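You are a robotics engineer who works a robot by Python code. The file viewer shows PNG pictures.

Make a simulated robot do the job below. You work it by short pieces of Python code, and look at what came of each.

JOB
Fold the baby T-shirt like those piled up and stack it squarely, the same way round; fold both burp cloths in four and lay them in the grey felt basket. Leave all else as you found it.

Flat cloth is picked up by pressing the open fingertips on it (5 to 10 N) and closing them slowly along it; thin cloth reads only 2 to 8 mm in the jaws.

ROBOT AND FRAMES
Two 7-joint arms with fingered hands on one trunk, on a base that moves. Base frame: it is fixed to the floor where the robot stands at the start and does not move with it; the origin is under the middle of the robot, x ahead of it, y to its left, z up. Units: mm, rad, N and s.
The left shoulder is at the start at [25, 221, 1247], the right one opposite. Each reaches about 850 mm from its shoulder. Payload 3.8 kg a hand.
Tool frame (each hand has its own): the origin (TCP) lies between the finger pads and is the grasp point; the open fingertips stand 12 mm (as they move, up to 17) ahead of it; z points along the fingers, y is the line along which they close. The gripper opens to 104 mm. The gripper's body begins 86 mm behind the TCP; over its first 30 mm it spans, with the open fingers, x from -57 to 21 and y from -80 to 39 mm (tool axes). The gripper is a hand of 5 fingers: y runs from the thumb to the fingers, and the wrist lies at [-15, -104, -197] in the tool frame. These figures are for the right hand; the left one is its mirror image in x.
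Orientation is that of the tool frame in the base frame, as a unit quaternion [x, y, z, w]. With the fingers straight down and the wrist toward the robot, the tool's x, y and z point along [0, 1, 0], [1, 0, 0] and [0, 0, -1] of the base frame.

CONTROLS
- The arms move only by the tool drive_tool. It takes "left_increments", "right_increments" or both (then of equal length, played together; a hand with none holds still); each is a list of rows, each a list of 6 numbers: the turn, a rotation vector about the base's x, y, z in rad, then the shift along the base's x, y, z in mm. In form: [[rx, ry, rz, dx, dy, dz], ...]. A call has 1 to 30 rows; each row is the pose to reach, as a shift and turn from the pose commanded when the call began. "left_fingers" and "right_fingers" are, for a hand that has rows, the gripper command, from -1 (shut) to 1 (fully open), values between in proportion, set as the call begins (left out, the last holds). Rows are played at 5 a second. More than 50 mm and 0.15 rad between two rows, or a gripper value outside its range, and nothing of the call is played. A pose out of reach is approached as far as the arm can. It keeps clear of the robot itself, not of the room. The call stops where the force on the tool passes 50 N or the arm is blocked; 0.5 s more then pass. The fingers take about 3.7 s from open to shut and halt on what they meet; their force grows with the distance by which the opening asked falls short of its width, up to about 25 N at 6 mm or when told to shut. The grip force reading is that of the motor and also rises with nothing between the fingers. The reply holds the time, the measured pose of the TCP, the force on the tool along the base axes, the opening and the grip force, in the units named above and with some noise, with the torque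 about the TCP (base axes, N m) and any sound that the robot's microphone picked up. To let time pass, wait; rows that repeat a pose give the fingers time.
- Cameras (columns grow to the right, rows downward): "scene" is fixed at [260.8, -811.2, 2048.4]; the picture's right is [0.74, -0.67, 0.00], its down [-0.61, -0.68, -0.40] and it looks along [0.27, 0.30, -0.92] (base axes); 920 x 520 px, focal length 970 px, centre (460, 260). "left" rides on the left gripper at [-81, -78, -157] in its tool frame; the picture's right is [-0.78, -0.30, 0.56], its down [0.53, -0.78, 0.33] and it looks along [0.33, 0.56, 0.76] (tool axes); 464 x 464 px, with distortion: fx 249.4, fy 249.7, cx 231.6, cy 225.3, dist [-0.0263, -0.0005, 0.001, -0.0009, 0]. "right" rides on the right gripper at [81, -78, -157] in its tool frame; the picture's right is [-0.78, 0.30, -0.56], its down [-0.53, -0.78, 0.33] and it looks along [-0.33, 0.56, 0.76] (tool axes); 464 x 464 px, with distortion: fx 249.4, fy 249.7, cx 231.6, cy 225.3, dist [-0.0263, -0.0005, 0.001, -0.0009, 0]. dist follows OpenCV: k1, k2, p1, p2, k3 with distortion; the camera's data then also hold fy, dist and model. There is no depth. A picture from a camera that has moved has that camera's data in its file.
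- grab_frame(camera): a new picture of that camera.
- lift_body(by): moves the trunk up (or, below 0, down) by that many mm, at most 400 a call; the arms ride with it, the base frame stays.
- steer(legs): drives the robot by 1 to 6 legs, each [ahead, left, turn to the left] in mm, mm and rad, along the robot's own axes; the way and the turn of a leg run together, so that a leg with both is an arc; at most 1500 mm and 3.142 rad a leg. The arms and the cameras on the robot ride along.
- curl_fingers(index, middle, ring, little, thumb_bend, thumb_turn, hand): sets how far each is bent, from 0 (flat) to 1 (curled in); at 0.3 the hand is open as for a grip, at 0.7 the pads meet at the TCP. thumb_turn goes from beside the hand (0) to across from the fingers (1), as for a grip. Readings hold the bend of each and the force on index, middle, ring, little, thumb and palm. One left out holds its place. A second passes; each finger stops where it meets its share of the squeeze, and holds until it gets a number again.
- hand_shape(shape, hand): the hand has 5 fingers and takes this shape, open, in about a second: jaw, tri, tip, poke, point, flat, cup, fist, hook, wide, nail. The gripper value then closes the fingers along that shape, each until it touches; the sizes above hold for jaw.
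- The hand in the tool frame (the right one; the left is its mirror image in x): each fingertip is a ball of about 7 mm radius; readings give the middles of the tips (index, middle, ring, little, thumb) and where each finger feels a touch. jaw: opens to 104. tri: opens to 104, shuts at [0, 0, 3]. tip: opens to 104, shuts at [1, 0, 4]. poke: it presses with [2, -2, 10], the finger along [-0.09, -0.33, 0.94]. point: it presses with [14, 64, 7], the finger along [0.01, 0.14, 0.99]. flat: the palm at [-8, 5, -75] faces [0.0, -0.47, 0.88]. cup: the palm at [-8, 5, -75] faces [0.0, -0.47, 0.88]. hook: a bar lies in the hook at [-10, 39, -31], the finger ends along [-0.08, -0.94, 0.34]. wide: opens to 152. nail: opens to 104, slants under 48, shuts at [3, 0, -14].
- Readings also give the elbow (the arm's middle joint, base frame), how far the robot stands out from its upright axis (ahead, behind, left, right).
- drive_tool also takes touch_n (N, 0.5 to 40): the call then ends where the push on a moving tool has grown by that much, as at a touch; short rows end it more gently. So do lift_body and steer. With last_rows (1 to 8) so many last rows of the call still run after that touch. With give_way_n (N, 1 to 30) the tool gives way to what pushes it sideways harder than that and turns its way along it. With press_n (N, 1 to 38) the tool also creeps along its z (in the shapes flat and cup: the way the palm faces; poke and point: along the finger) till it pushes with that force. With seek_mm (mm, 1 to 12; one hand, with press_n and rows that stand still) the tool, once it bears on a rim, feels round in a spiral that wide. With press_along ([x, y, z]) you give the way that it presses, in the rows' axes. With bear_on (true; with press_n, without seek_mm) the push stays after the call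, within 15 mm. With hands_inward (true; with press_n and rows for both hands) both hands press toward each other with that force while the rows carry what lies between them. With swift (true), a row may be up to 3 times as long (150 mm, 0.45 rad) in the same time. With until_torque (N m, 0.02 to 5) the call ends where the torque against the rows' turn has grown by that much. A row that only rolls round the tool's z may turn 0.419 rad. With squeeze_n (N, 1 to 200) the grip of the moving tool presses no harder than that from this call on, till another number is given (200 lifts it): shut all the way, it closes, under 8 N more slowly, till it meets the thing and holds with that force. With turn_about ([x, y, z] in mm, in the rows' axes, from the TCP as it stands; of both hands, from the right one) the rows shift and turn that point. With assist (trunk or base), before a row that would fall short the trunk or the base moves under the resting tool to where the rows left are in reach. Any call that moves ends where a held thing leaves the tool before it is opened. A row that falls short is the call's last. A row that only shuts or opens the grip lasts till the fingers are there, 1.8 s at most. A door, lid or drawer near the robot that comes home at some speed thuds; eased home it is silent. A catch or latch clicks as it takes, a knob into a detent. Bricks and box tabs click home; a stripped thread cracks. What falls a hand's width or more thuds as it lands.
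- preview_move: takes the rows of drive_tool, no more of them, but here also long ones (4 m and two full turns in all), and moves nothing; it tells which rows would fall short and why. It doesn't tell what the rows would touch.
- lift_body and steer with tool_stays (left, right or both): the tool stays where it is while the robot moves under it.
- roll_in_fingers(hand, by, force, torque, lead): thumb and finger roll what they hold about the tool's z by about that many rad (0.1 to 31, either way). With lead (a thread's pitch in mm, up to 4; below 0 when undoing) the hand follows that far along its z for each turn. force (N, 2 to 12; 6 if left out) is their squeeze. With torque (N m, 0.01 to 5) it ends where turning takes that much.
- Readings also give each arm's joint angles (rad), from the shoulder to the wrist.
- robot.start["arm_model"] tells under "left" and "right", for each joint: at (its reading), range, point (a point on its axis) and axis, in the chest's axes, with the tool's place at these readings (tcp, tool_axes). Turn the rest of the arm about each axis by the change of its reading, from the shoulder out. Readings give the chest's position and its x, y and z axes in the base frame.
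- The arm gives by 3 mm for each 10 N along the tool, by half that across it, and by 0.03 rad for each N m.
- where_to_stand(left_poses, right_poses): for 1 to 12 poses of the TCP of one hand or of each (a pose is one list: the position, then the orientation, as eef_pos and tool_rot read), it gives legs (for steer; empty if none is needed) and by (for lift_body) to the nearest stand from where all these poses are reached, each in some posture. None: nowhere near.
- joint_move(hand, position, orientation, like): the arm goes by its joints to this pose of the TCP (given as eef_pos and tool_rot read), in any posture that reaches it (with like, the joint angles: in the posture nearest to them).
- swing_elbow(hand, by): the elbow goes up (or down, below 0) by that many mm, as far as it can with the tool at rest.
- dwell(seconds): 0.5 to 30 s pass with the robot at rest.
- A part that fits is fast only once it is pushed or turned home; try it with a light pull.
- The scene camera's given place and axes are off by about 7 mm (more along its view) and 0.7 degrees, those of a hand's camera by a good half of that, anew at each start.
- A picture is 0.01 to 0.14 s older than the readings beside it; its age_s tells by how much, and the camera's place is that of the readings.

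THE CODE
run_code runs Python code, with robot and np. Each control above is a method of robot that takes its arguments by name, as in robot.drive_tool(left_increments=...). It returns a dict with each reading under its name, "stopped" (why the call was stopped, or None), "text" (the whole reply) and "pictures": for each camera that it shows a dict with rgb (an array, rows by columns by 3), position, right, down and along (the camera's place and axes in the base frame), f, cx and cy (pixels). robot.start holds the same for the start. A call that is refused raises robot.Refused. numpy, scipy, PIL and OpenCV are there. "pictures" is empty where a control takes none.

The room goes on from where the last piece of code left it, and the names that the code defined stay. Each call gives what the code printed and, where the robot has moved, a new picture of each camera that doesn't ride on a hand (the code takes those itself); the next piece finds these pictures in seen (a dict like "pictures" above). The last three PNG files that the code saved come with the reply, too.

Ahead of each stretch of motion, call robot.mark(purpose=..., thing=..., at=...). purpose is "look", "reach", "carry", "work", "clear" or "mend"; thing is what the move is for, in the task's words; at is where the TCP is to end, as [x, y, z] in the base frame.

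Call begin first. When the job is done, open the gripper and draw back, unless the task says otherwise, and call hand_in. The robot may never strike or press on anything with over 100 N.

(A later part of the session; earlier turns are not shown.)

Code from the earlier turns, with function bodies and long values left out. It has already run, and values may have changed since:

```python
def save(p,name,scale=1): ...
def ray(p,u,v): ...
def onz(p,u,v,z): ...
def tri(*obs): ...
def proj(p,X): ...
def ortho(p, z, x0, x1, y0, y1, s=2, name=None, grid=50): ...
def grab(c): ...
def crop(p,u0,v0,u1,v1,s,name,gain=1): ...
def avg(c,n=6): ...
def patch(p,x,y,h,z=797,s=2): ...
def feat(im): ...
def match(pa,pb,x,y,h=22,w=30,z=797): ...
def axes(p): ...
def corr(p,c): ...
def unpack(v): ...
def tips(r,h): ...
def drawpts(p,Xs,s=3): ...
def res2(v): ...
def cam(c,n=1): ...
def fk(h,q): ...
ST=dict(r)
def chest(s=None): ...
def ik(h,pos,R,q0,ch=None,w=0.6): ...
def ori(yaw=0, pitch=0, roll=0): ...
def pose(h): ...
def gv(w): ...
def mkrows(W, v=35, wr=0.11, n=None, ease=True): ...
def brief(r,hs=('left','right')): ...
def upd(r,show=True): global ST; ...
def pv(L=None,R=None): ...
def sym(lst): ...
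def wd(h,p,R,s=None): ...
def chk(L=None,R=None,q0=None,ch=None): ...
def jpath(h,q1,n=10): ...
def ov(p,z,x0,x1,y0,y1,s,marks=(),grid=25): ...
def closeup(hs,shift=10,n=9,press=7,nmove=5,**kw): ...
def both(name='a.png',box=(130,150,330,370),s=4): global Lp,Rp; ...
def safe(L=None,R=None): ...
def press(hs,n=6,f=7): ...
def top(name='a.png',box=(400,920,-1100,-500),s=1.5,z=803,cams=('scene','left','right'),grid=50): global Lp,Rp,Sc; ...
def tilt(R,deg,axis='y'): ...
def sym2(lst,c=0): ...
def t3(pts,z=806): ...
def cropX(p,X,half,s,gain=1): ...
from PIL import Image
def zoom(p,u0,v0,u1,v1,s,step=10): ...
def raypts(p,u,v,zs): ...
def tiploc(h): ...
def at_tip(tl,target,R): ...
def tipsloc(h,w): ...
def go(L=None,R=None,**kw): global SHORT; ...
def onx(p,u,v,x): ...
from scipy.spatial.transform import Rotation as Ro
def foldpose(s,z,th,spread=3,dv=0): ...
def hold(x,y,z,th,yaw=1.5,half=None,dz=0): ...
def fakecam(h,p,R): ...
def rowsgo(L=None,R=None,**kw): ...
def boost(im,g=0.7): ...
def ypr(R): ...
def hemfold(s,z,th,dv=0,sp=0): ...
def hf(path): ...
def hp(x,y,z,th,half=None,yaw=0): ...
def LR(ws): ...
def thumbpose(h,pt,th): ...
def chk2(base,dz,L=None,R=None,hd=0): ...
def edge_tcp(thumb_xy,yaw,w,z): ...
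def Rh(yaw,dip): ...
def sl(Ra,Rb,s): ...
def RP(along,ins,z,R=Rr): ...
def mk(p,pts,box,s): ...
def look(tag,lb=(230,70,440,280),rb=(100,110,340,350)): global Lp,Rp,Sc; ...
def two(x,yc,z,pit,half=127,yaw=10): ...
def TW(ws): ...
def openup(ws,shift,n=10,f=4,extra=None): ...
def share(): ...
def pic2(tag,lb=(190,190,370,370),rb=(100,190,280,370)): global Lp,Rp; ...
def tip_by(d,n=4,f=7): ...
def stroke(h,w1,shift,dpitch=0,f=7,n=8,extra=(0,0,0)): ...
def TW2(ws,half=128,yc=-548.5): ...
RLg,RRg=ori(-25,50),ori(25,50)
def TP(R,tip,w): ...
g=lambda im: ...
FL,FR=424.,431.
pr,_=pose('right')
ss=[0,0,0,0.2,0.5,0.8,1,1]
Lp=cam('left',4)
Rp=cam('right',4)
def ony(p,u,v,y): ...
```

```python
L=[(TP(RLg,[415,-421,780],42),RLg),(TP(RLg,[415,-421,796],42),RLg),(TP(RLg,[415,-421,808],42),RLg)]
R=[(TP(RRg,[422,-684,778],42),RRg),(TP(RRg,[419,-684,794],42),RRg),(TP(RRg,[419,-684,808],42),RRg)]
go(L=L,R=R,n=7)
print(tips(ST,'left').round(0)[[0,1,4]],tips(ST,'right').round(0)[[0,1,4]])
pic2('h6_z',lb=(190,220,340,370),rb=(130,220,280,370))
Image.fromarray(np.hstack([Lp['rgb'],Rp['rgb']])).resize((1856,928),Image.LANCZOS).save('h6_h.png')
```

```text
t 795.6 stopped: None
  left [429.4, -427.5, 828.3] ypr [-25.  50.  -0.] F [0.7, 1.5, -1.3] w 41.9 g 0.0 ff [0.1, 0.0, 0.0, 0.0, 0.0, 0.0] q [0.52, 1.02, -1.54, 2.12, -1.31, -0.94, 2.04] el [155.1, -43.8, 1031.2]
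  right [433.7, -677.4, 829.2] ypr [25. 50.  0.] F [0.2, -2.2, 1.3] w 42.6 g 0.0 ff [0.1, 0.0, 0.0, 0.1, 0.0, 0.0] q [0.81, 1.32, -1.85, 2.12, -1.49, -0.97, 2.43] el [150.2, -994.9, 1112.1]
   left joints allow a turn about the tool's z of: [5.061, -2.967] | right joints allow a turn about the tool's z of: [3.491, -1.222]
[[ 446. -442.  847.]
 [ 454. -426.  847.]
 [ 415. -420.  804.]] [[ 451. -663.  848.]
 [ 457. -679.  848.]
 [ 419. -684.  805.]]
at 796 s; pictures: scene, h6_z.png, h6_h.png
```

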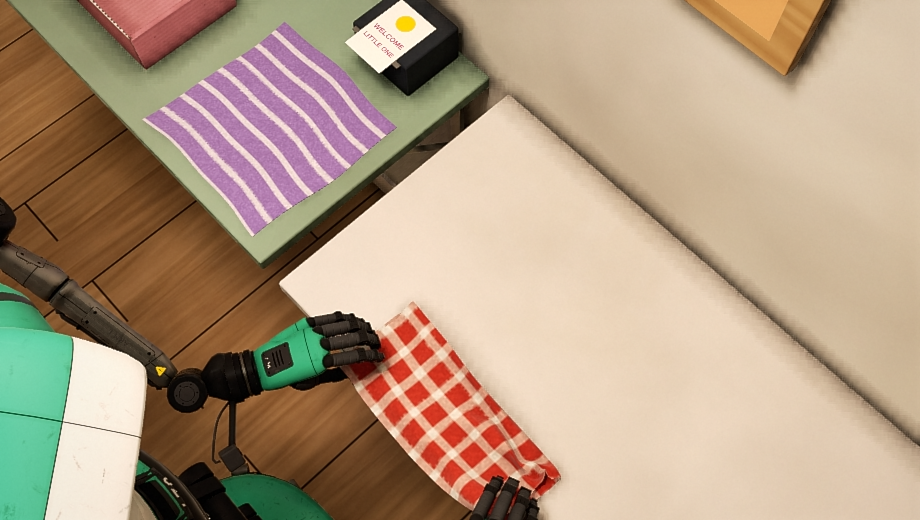

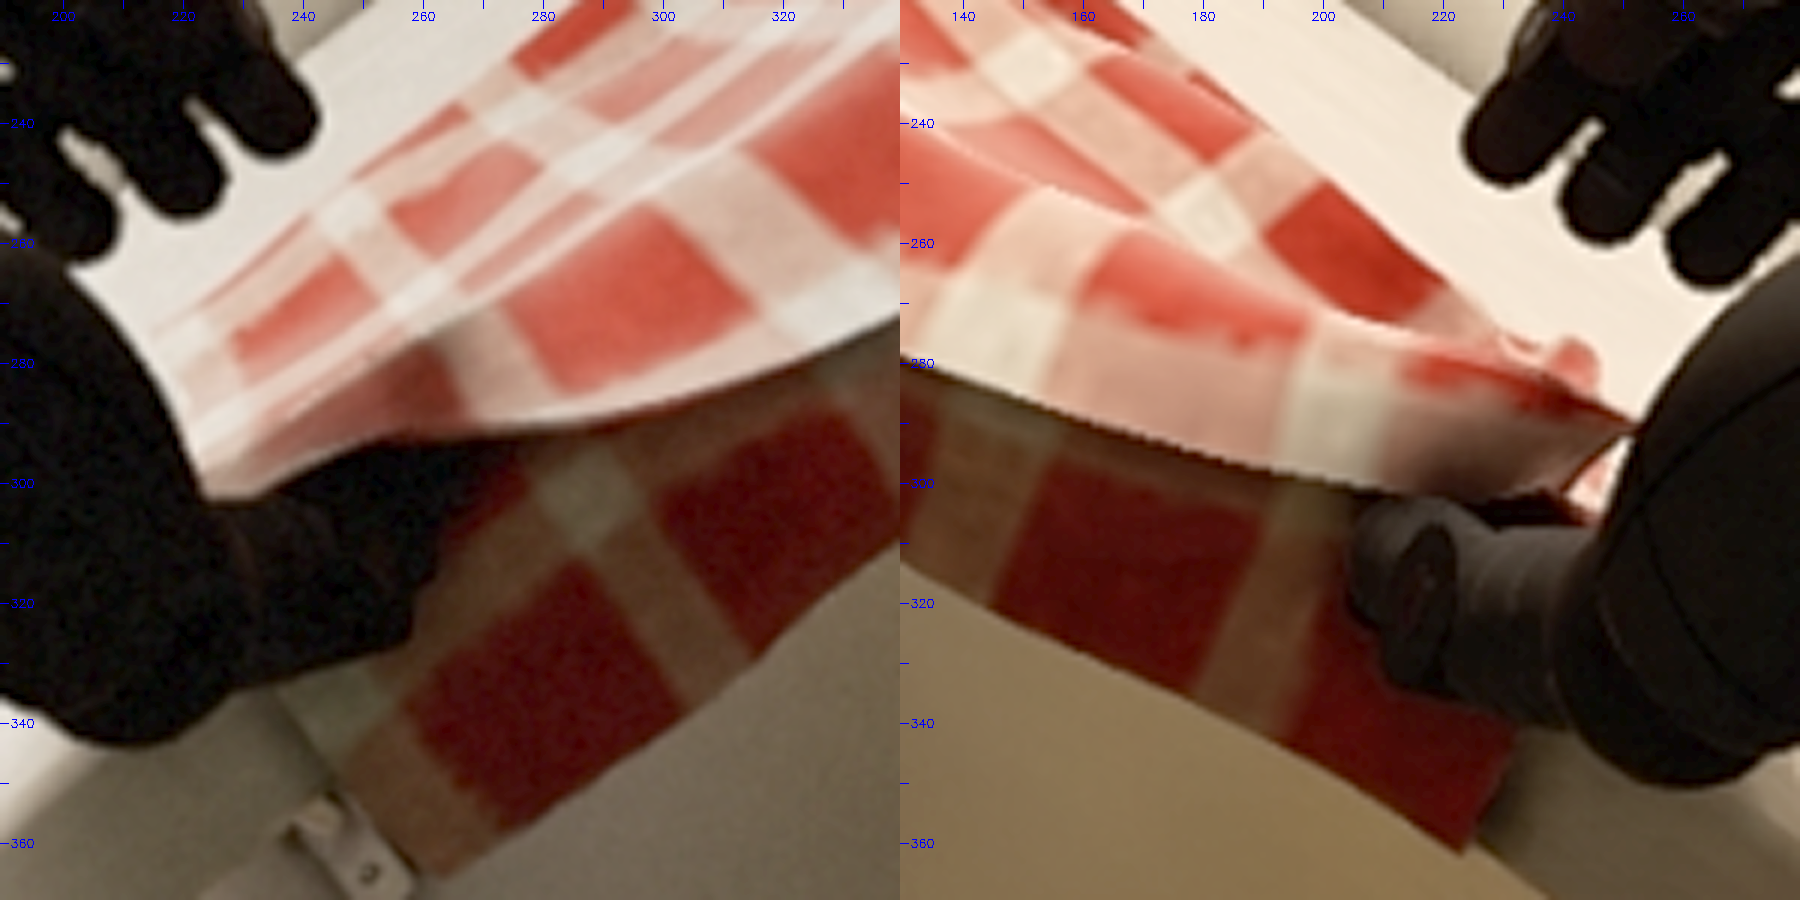

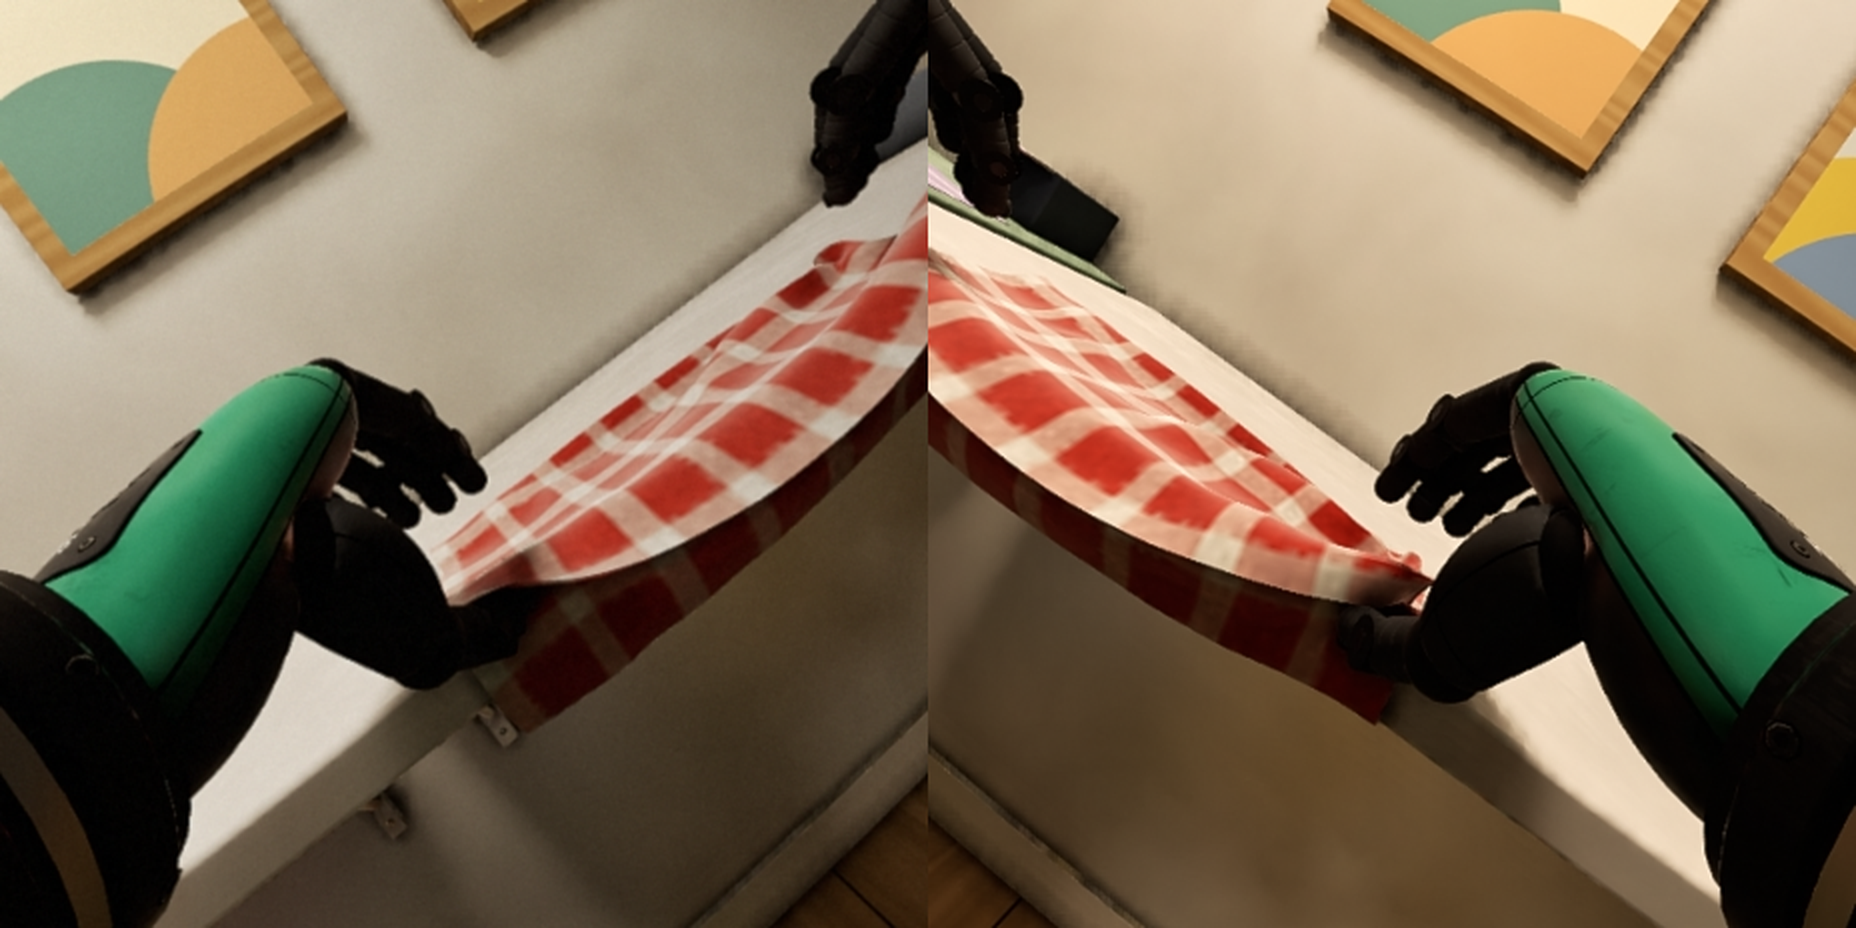

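```python
a={}
for h in ('left','right'):
    y=pose(h)[1].apply([0,1,0]);v=-20*y+[1.5,0,4]
    a[h+'_increments']=[[0,0,0,*(v*min(1,(i+1)/8)).round(2)] for i in range(11)];a[h+'_fingers']=-1
upd(robot.drive_tool(**a))
print(tiploc('left').round(1)[[0,1,4]],tiploc('right').round(1)[[0,1,4]])
pic2('h7_z',lb=(190,210,340,360),rb=(130,210,280,360))
```

```text
t 798.4 stopped: None
  left [419.6, -422.1, 816.9] ypr [-24.  50.  -0.] F [0.8, 1.3, -1.3] w 0.0 g 25.1 ff [0.0, 0.0, 0.0, 0.0, 0.1, 0.0] q [0.5, 1.02, -1.56, 2.1, -1.37, -0.95, 2.08] el [149.9, -43.0, 1030.0]
  right [424.0, -682.6, 818.2] ypr [25. 50.  0.] F [0.3, -1.8, 2.6] w 0.0 g 25.1 ff [0.0, 0.0, 0.1, 0.0, 0.0, 0.1] q [0.78, 1.31, -1.86, 2.09, -1.53, -1.0, 2.46] el [149.0, -995.1, 1108.9]
   left joints allow a turn about the tool's z of: [4.887, -2.967] | right joints allow a turn about the tool's z of: [3.491, -1.222]
[[-6.9  3.   4.2]
 [11.7  2.9  3.4]
 [ 1.5 -3.5  2.7]] [[  6.    2.6   3.5]
 [ -9.8   3.9   3.6]
 [ -0.3 -11.2   3.7]]
at 798 s; pictures: scene, h7_z.png
```

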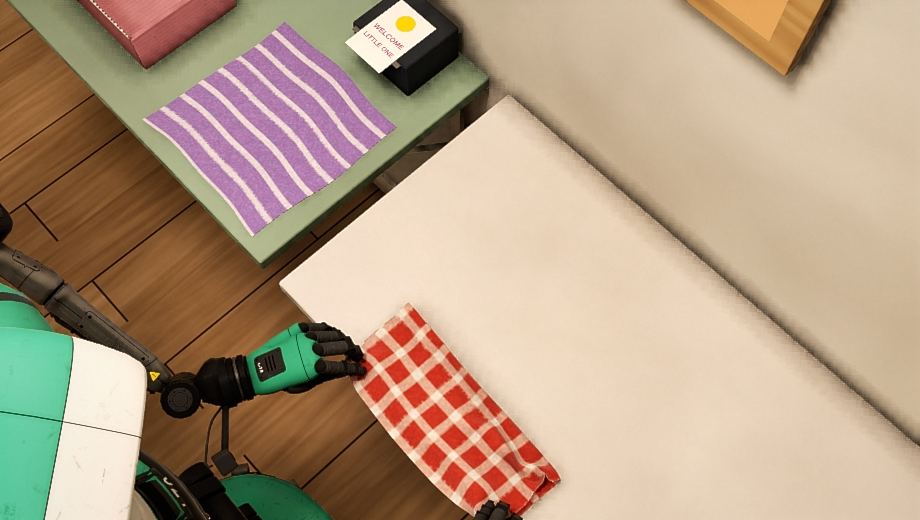

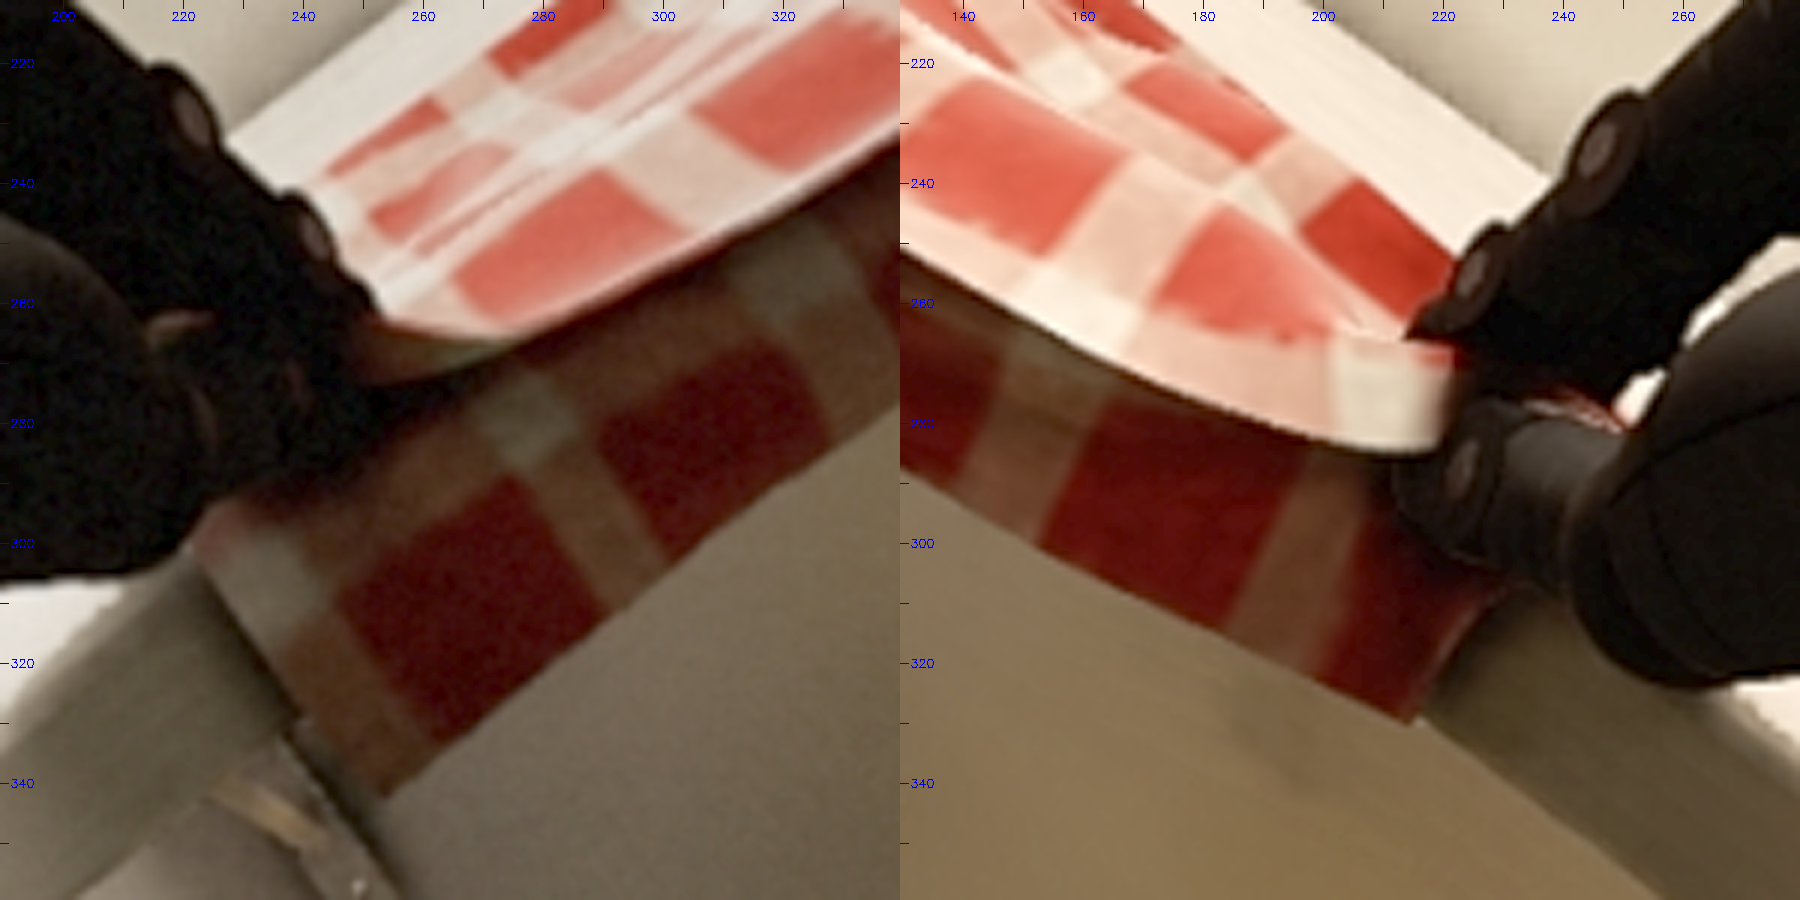

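```python
robot.mark(purpose='work',thing='red burp cloth, lay the lower half down',at=[685,-422,905])
def EW(ws,yl=-421.5,yr=-683,sk=2.5):
    Q=lambda t:Ro.from_euler('y',t,degrees=True)
    return dict(L=[((x-sk,yl,z),Q(t)*RLg) for x,z,t in ws],R=[((x+sk,yr,z),Q(t)*RRg) for x,z,t in ws])
W=EW([(430,840,2),(460,878,10),(520,910,20),(600,918,25),(688,905,25)])
chk(**W)
if safe(**W): go(**W,n=18)
print(tiploc('left').round(1)[[0,1,4]],tiploc('right').round(1)[[0,1,4]])
top('h8_top.png', box=(400,760,-740,-360), s=1.65)
Image.fromarray(np.hstack([Lp['rgb'],Rp['rgb']])).resize((1856,928),Image.LANCZOS).save('h8_h.png')
```

```text
l [ 428. -422.  840.] d 339 [ 0.3   1.05 -1.28  2.19 -1.3  -0.81  1.98] 0.0 [ 123.  -38. 1029.]
l [ 458. -422.  878.] d 308 [ 0.33  1.08 -1.1   2.31 -0.8  -0.69  1.68] 0.0 [ 131.  -32. 1040.]
l [ 518. -422.  910.] d 324 [ 0.63  1.04 -1.08  2.24 -0.1  -0.68  1.32] 0.0 [ 179.  -38. 1053.]
l [ 598. -422.  918.] d 394 [ 0.85  0.89 -1.09  1.97  0.31 -0.63  1.05] 0.0 [ 230.  -65. 1054.]
l [ 686. -422.  905.] d 480 [ 0.99  0.7  -1.13  1.58  0.53 -0.49  0.81] 0.0 [ 277. -109. 1052.]
r [ 432. -683.  840.] d 344 [ 0.48  1.38 -1.47  2.17 -1.51 -0.86  2.43] 0.0 [  125. -1001.  1116.]
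r [ 462. -683.  878.] d 313 [ 0.41  1.47 -1.19  2.28 -1.16 -0.61  2.29] 0.0 [  119. -1007.  1142.]
r [ 522. -683.  910.] d 329 [ 0.64  1.41 -1.1   2.22 -0.3  -0.37  1.7 ] 0.0 [  139. -1004.  1139.]
r [ 602. -683.  918.] d 398 [ 1.02  1.22 -1.29  1.95  0.45 -0.33  1.08] 0.0 [ 196. -984. 1123.]
r [ 690. -683.  905.] d 484 [ 1.17  0.98 -1.37  1.56  0.88 -0.25  0.65] 0.0 [ 257. -944. 1108.]
t 803.2 stopped: None
  left [685.4, -421.5, 903.9] ypr [-18.  27. -12.] F [0.3, 0.3, -1.2] w 0.0 g 25.4 ff [0.0, 0.0, 0.0, 0.1, 0.1, 0.0] q [1.28, 0.75, -1.54, 1.57, 0.36, -0.39, 1.24] el [297.9, -98.0, 1107.0]
  right [690.2, -683.7, 904.2] ypr [18. 27. 11.] F [0.3, -0.6, 0.9] w 0.0 g 24.9 ff [0.0, 0.0, 0.0, 0.1, 0.0, 0.0] q [1.5, 0.97, -1.82, 1.56, 0.3, -0.15, 1.43] el [273.9, -944.0, 1155.0]
   left joints allow a turn about the tool's z of: [1.92, -2.967] | right joints allow a turn about the tool's z of: [3.142, -1.745]
[[-6.7  3.7  5.3]
 [12.5  4.5  4.6]
 [ 1.8 -2.6  2.6]] [[  6.    2.6   3.5]
 [ -9.8   3.9   3.6]
 [ -0.3 -11.2   3.7]]
at 803 s; pictures: scene, h8_top.png, h8_h.png
```

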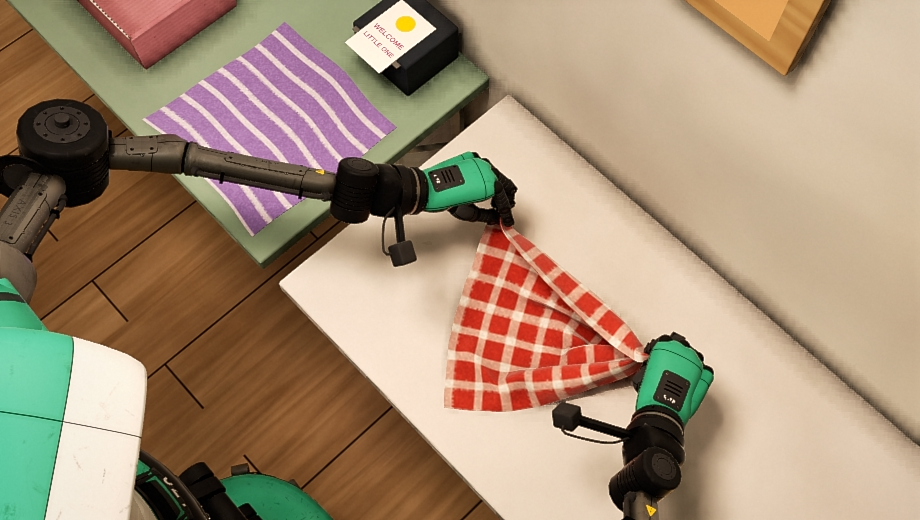

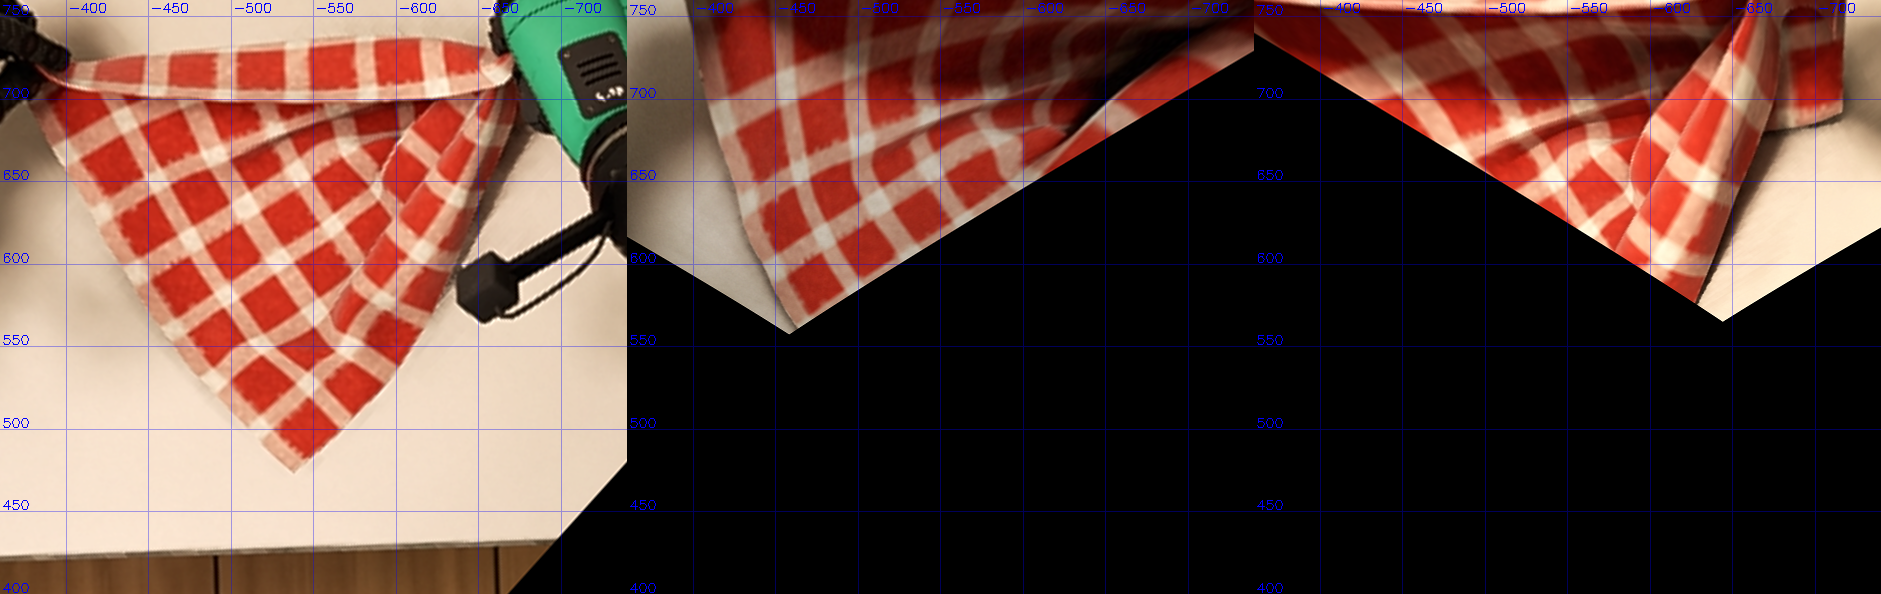

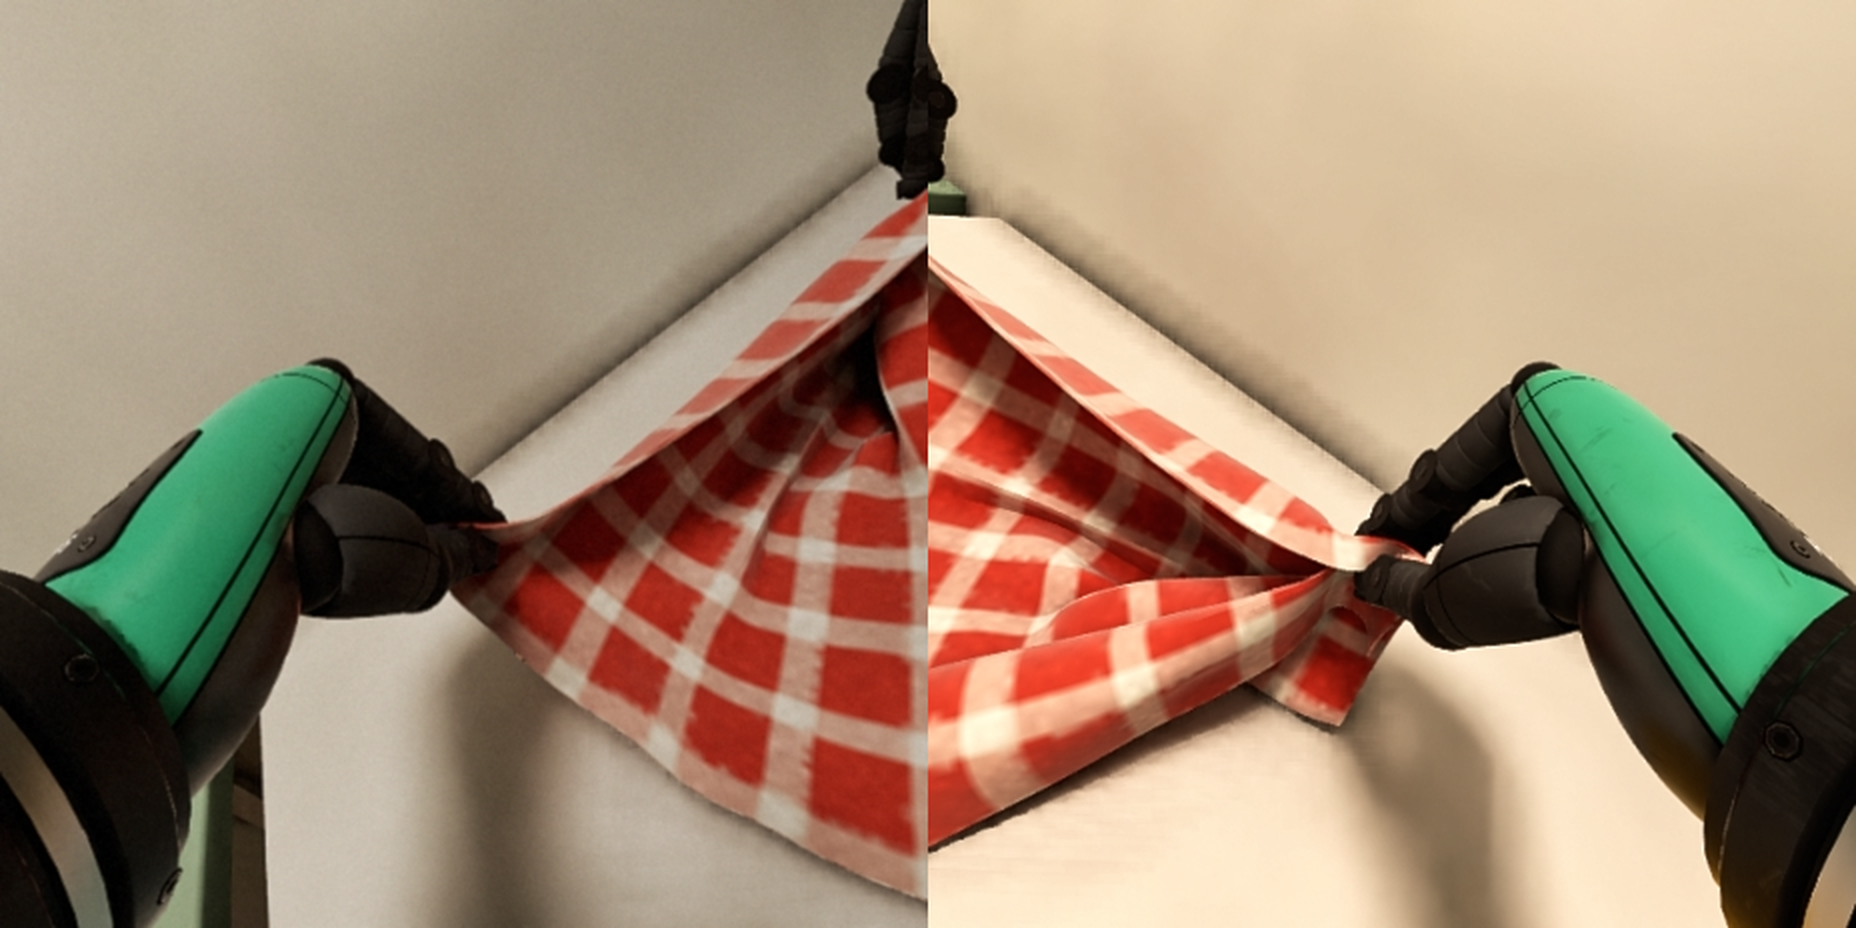

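```python
Lp=cam('left',6);Rp=cam('right',6);Sc=cam('scene',4)
Image.fromarray(g(zoom(Rp,150,235,280,375,7))).save('h9_r.png')
Image.fromarray(g(zoom(Lp,390,60,464,240,5))).save('h9_l.png')
Image.fromarray(g(zoom(Sc,560,300,700,420,7))).save('h9_s.png')
print(ST['right_bend'],ST['left_bend'],ST['right_finger forces'])
```

```text
[0.7, 0.71, 0.72, 0.72, 0.7, 1.0] [0.69, 0.71, 0.72, 0.72, 0.7, 1.0] [0.0, 0.0, 0.0, 0.1, 0.0, 0.0]
at 803 s; pictures: h9_r.png, h9_l.png, h9_s.png
```

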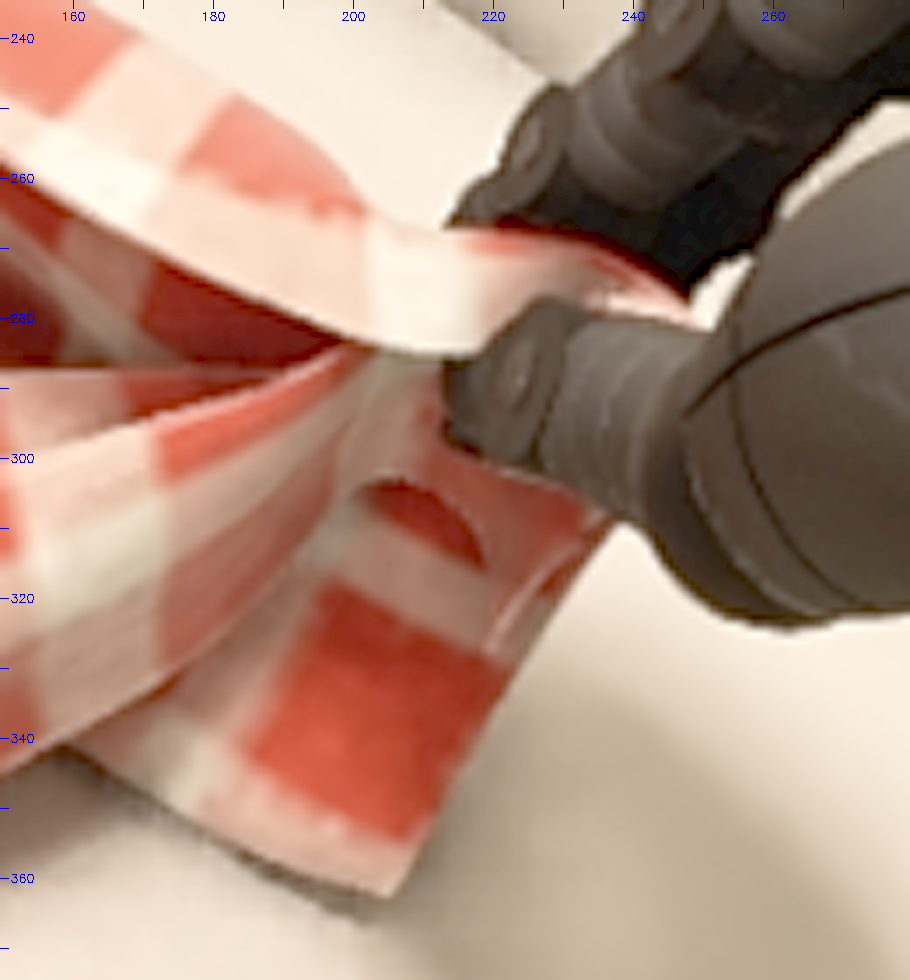

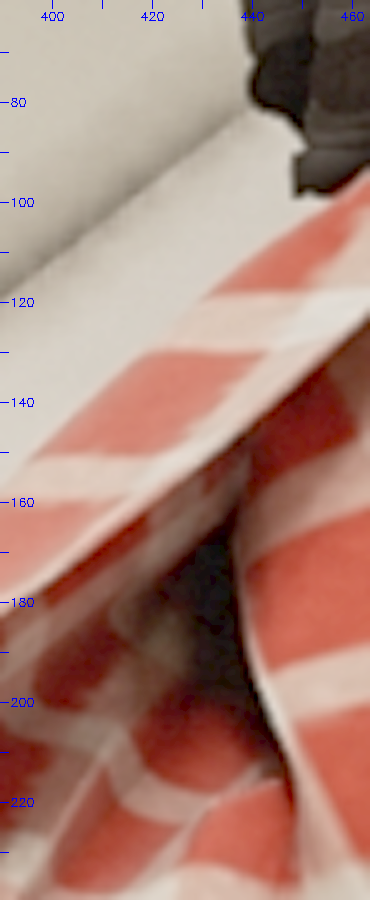

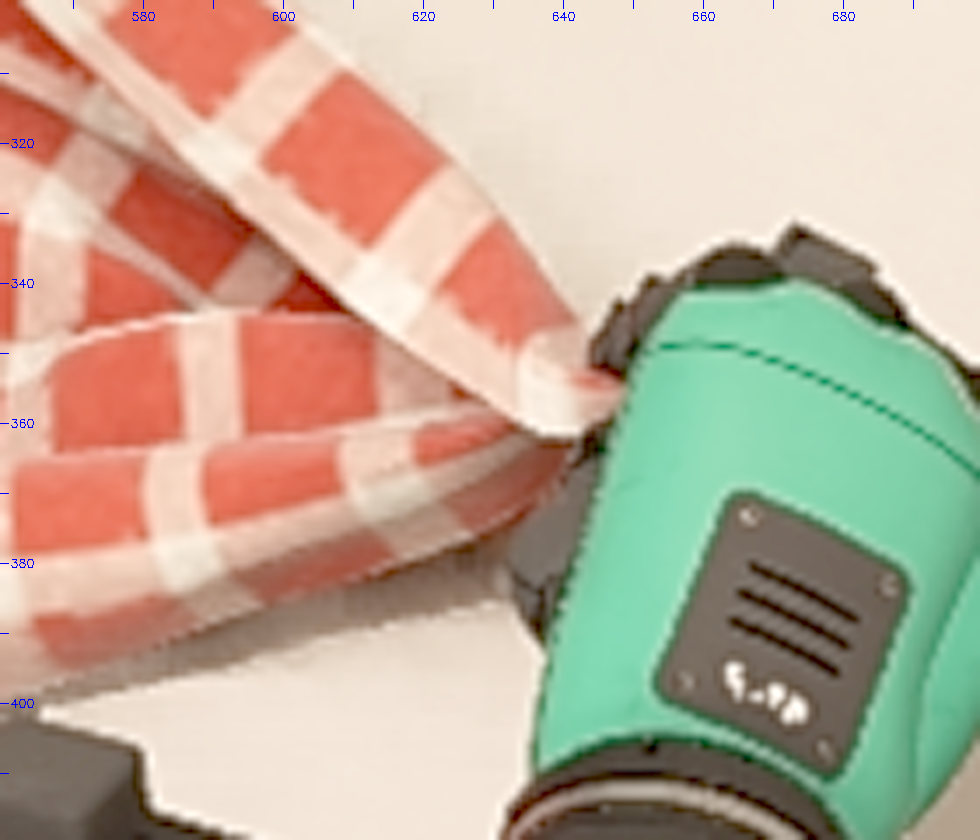

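```python
robot.mark(purpose='mend',thing='red burp cloth, free the nipped lower layer',at=[420,-683,826])
W=EW([(600,895,20),(510,866,10),(452,840,2),(418,826,-4)])
if safe(**W): go(**W,n=16)
y=pose('right')[1].apply([0,1,0]);v=11*y
pic2('i0_z',lb=(190,210,340,360),rb=(130,210,280,360))
top('i0_top.png', box=(340,640,-740,-360), s=1.65)
```

```text
t 807.2 stopped: None
  left [415.8, -421.8, 826.2] ypr [-27.  54.   3.] F [1.0, 1.7, -1.3] w 0.0 g 25.1 ff [0.1, 0.0, 0.1, 0.1, 0.1, 0.0] q [0.29, 1.01, -1.36, 2.09, -1.52, -0.91, 2.09] el [122.0, -46.0, 1018.0]
  right [420.3, -682.9, 825.8] ypr [27. 54. -2.] F [0.3, -1.9, 2.1] w 0.0 g 24.9 ff [0.1, 0.1, 0.0, 0.0, 0.1, 0.1] q [0.25, 1.31, -1.31, 2.08, -1.69, -0.96, 2.47] el [114.2, -994.0, 1090.8]
   left joints allow a turn about the tool's z of: [4.887, -2.967] | right joints allow a turn about the tool's z of: [3.491, -1.222]
at 807 s; pictures: scene, i0_z.png, i0_top.png
```

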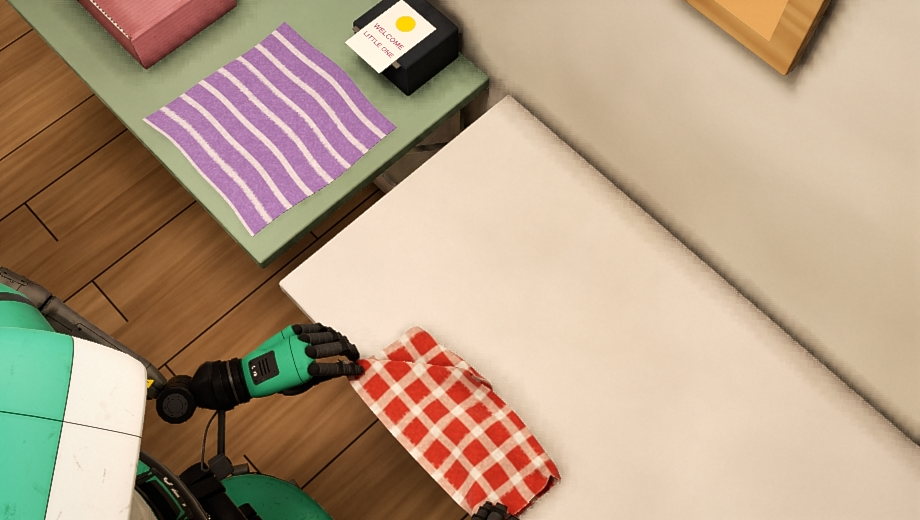

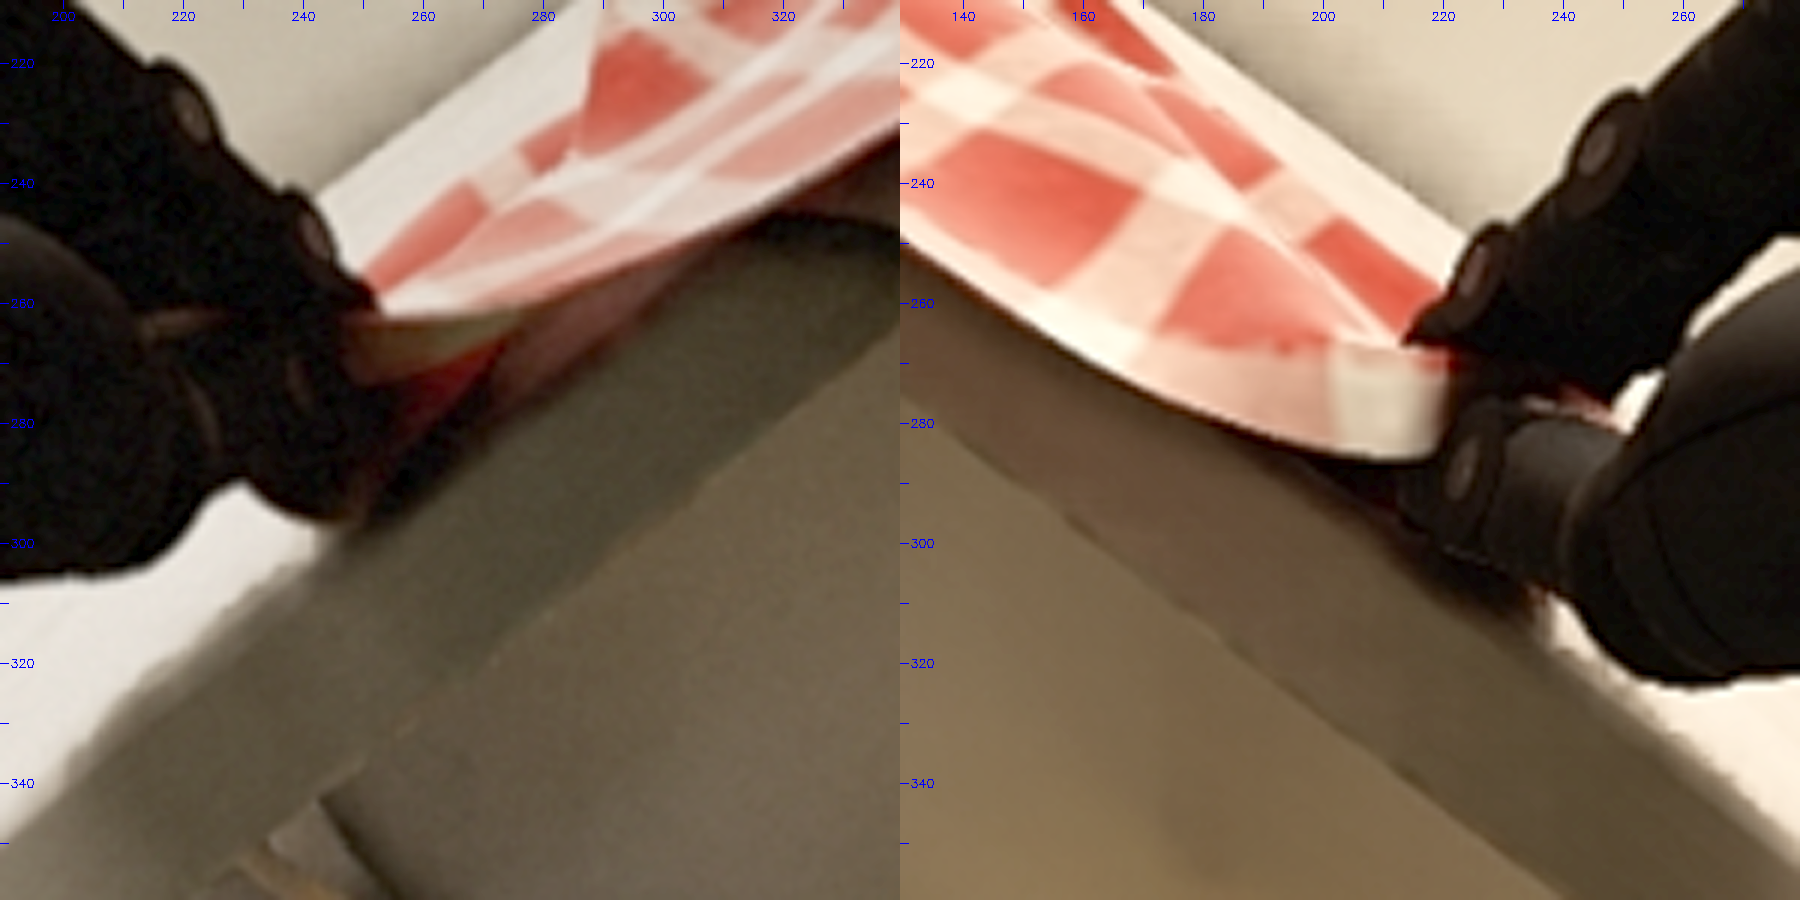

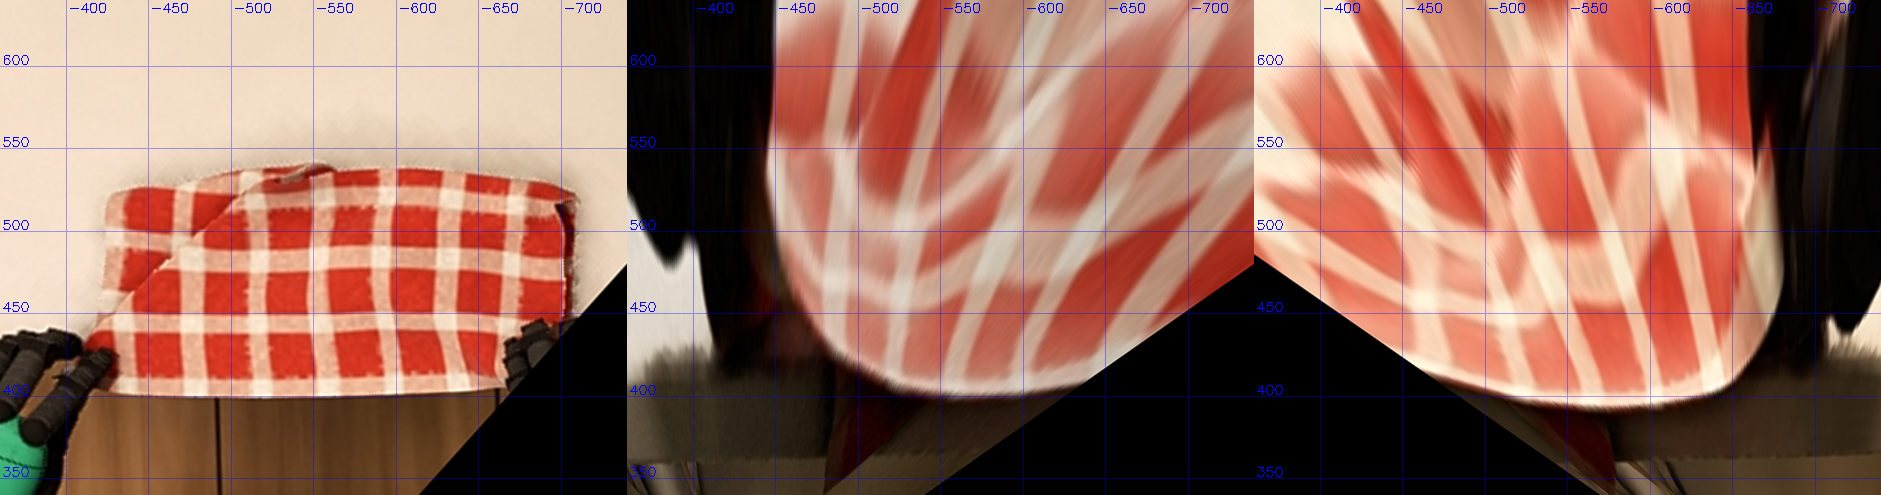

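```python
upd(robot.drive_tool(right_increments=[[0,0,0,*(v*min(1,(i+1)/4)).round(2)] for i in range(6)],right_fingers=gv(24)))
print(tips(ST,'right').round(0)[[0,1,4]])
Lp=cam('left',4);Rp=cam('right',4)
Image.fromarray((255*(zoom(Rp,150,220,290,350,7)/255.)**0.42).astype(np.uint8)).save('i1_r.png')
Image.fromarray((255*(zoom(Lp,370,50,464,200,6)/255.)**0.5).astype(np.uint8)).save('i1_l.png')
```

```text
t 808.6 stopped: None
  left [415.8, -421.8, 826.3] ypr [-27.  54.   3.] F [1.0, 1.7, -1.2] w 0.0 g 25.1 ff [0.0, 0.1, 0.1, 0.0, 0.0, 0.0] q [0.29, 1.01, -1.36, 2.09, -1.52, -0.91, 2.09] el [121.9, -45.0, 1017.9]
  right [425.0, -679.8, 835.2] ypr [27. 53. -2.] F [0.4, -2.2, 1.8] w 23.9 g 0.0 ff [0.0, 0.0, 0.1, 0.0, 0.0, 0.0] q [0.26, 1.32, -1.3, 2.1, -1.66, -0.94, 2.45] el [114.8, -996.0, 1095.0]
   right joints allow a turn about the tool's z of: [3.491, -1.222]
[[ 436. -668.  847.]
 [ 443. -683.  849.]
 [ 417. -684.  817.]]
at 809 s; pictures: scene, i1_r.png, i1_l.png
```

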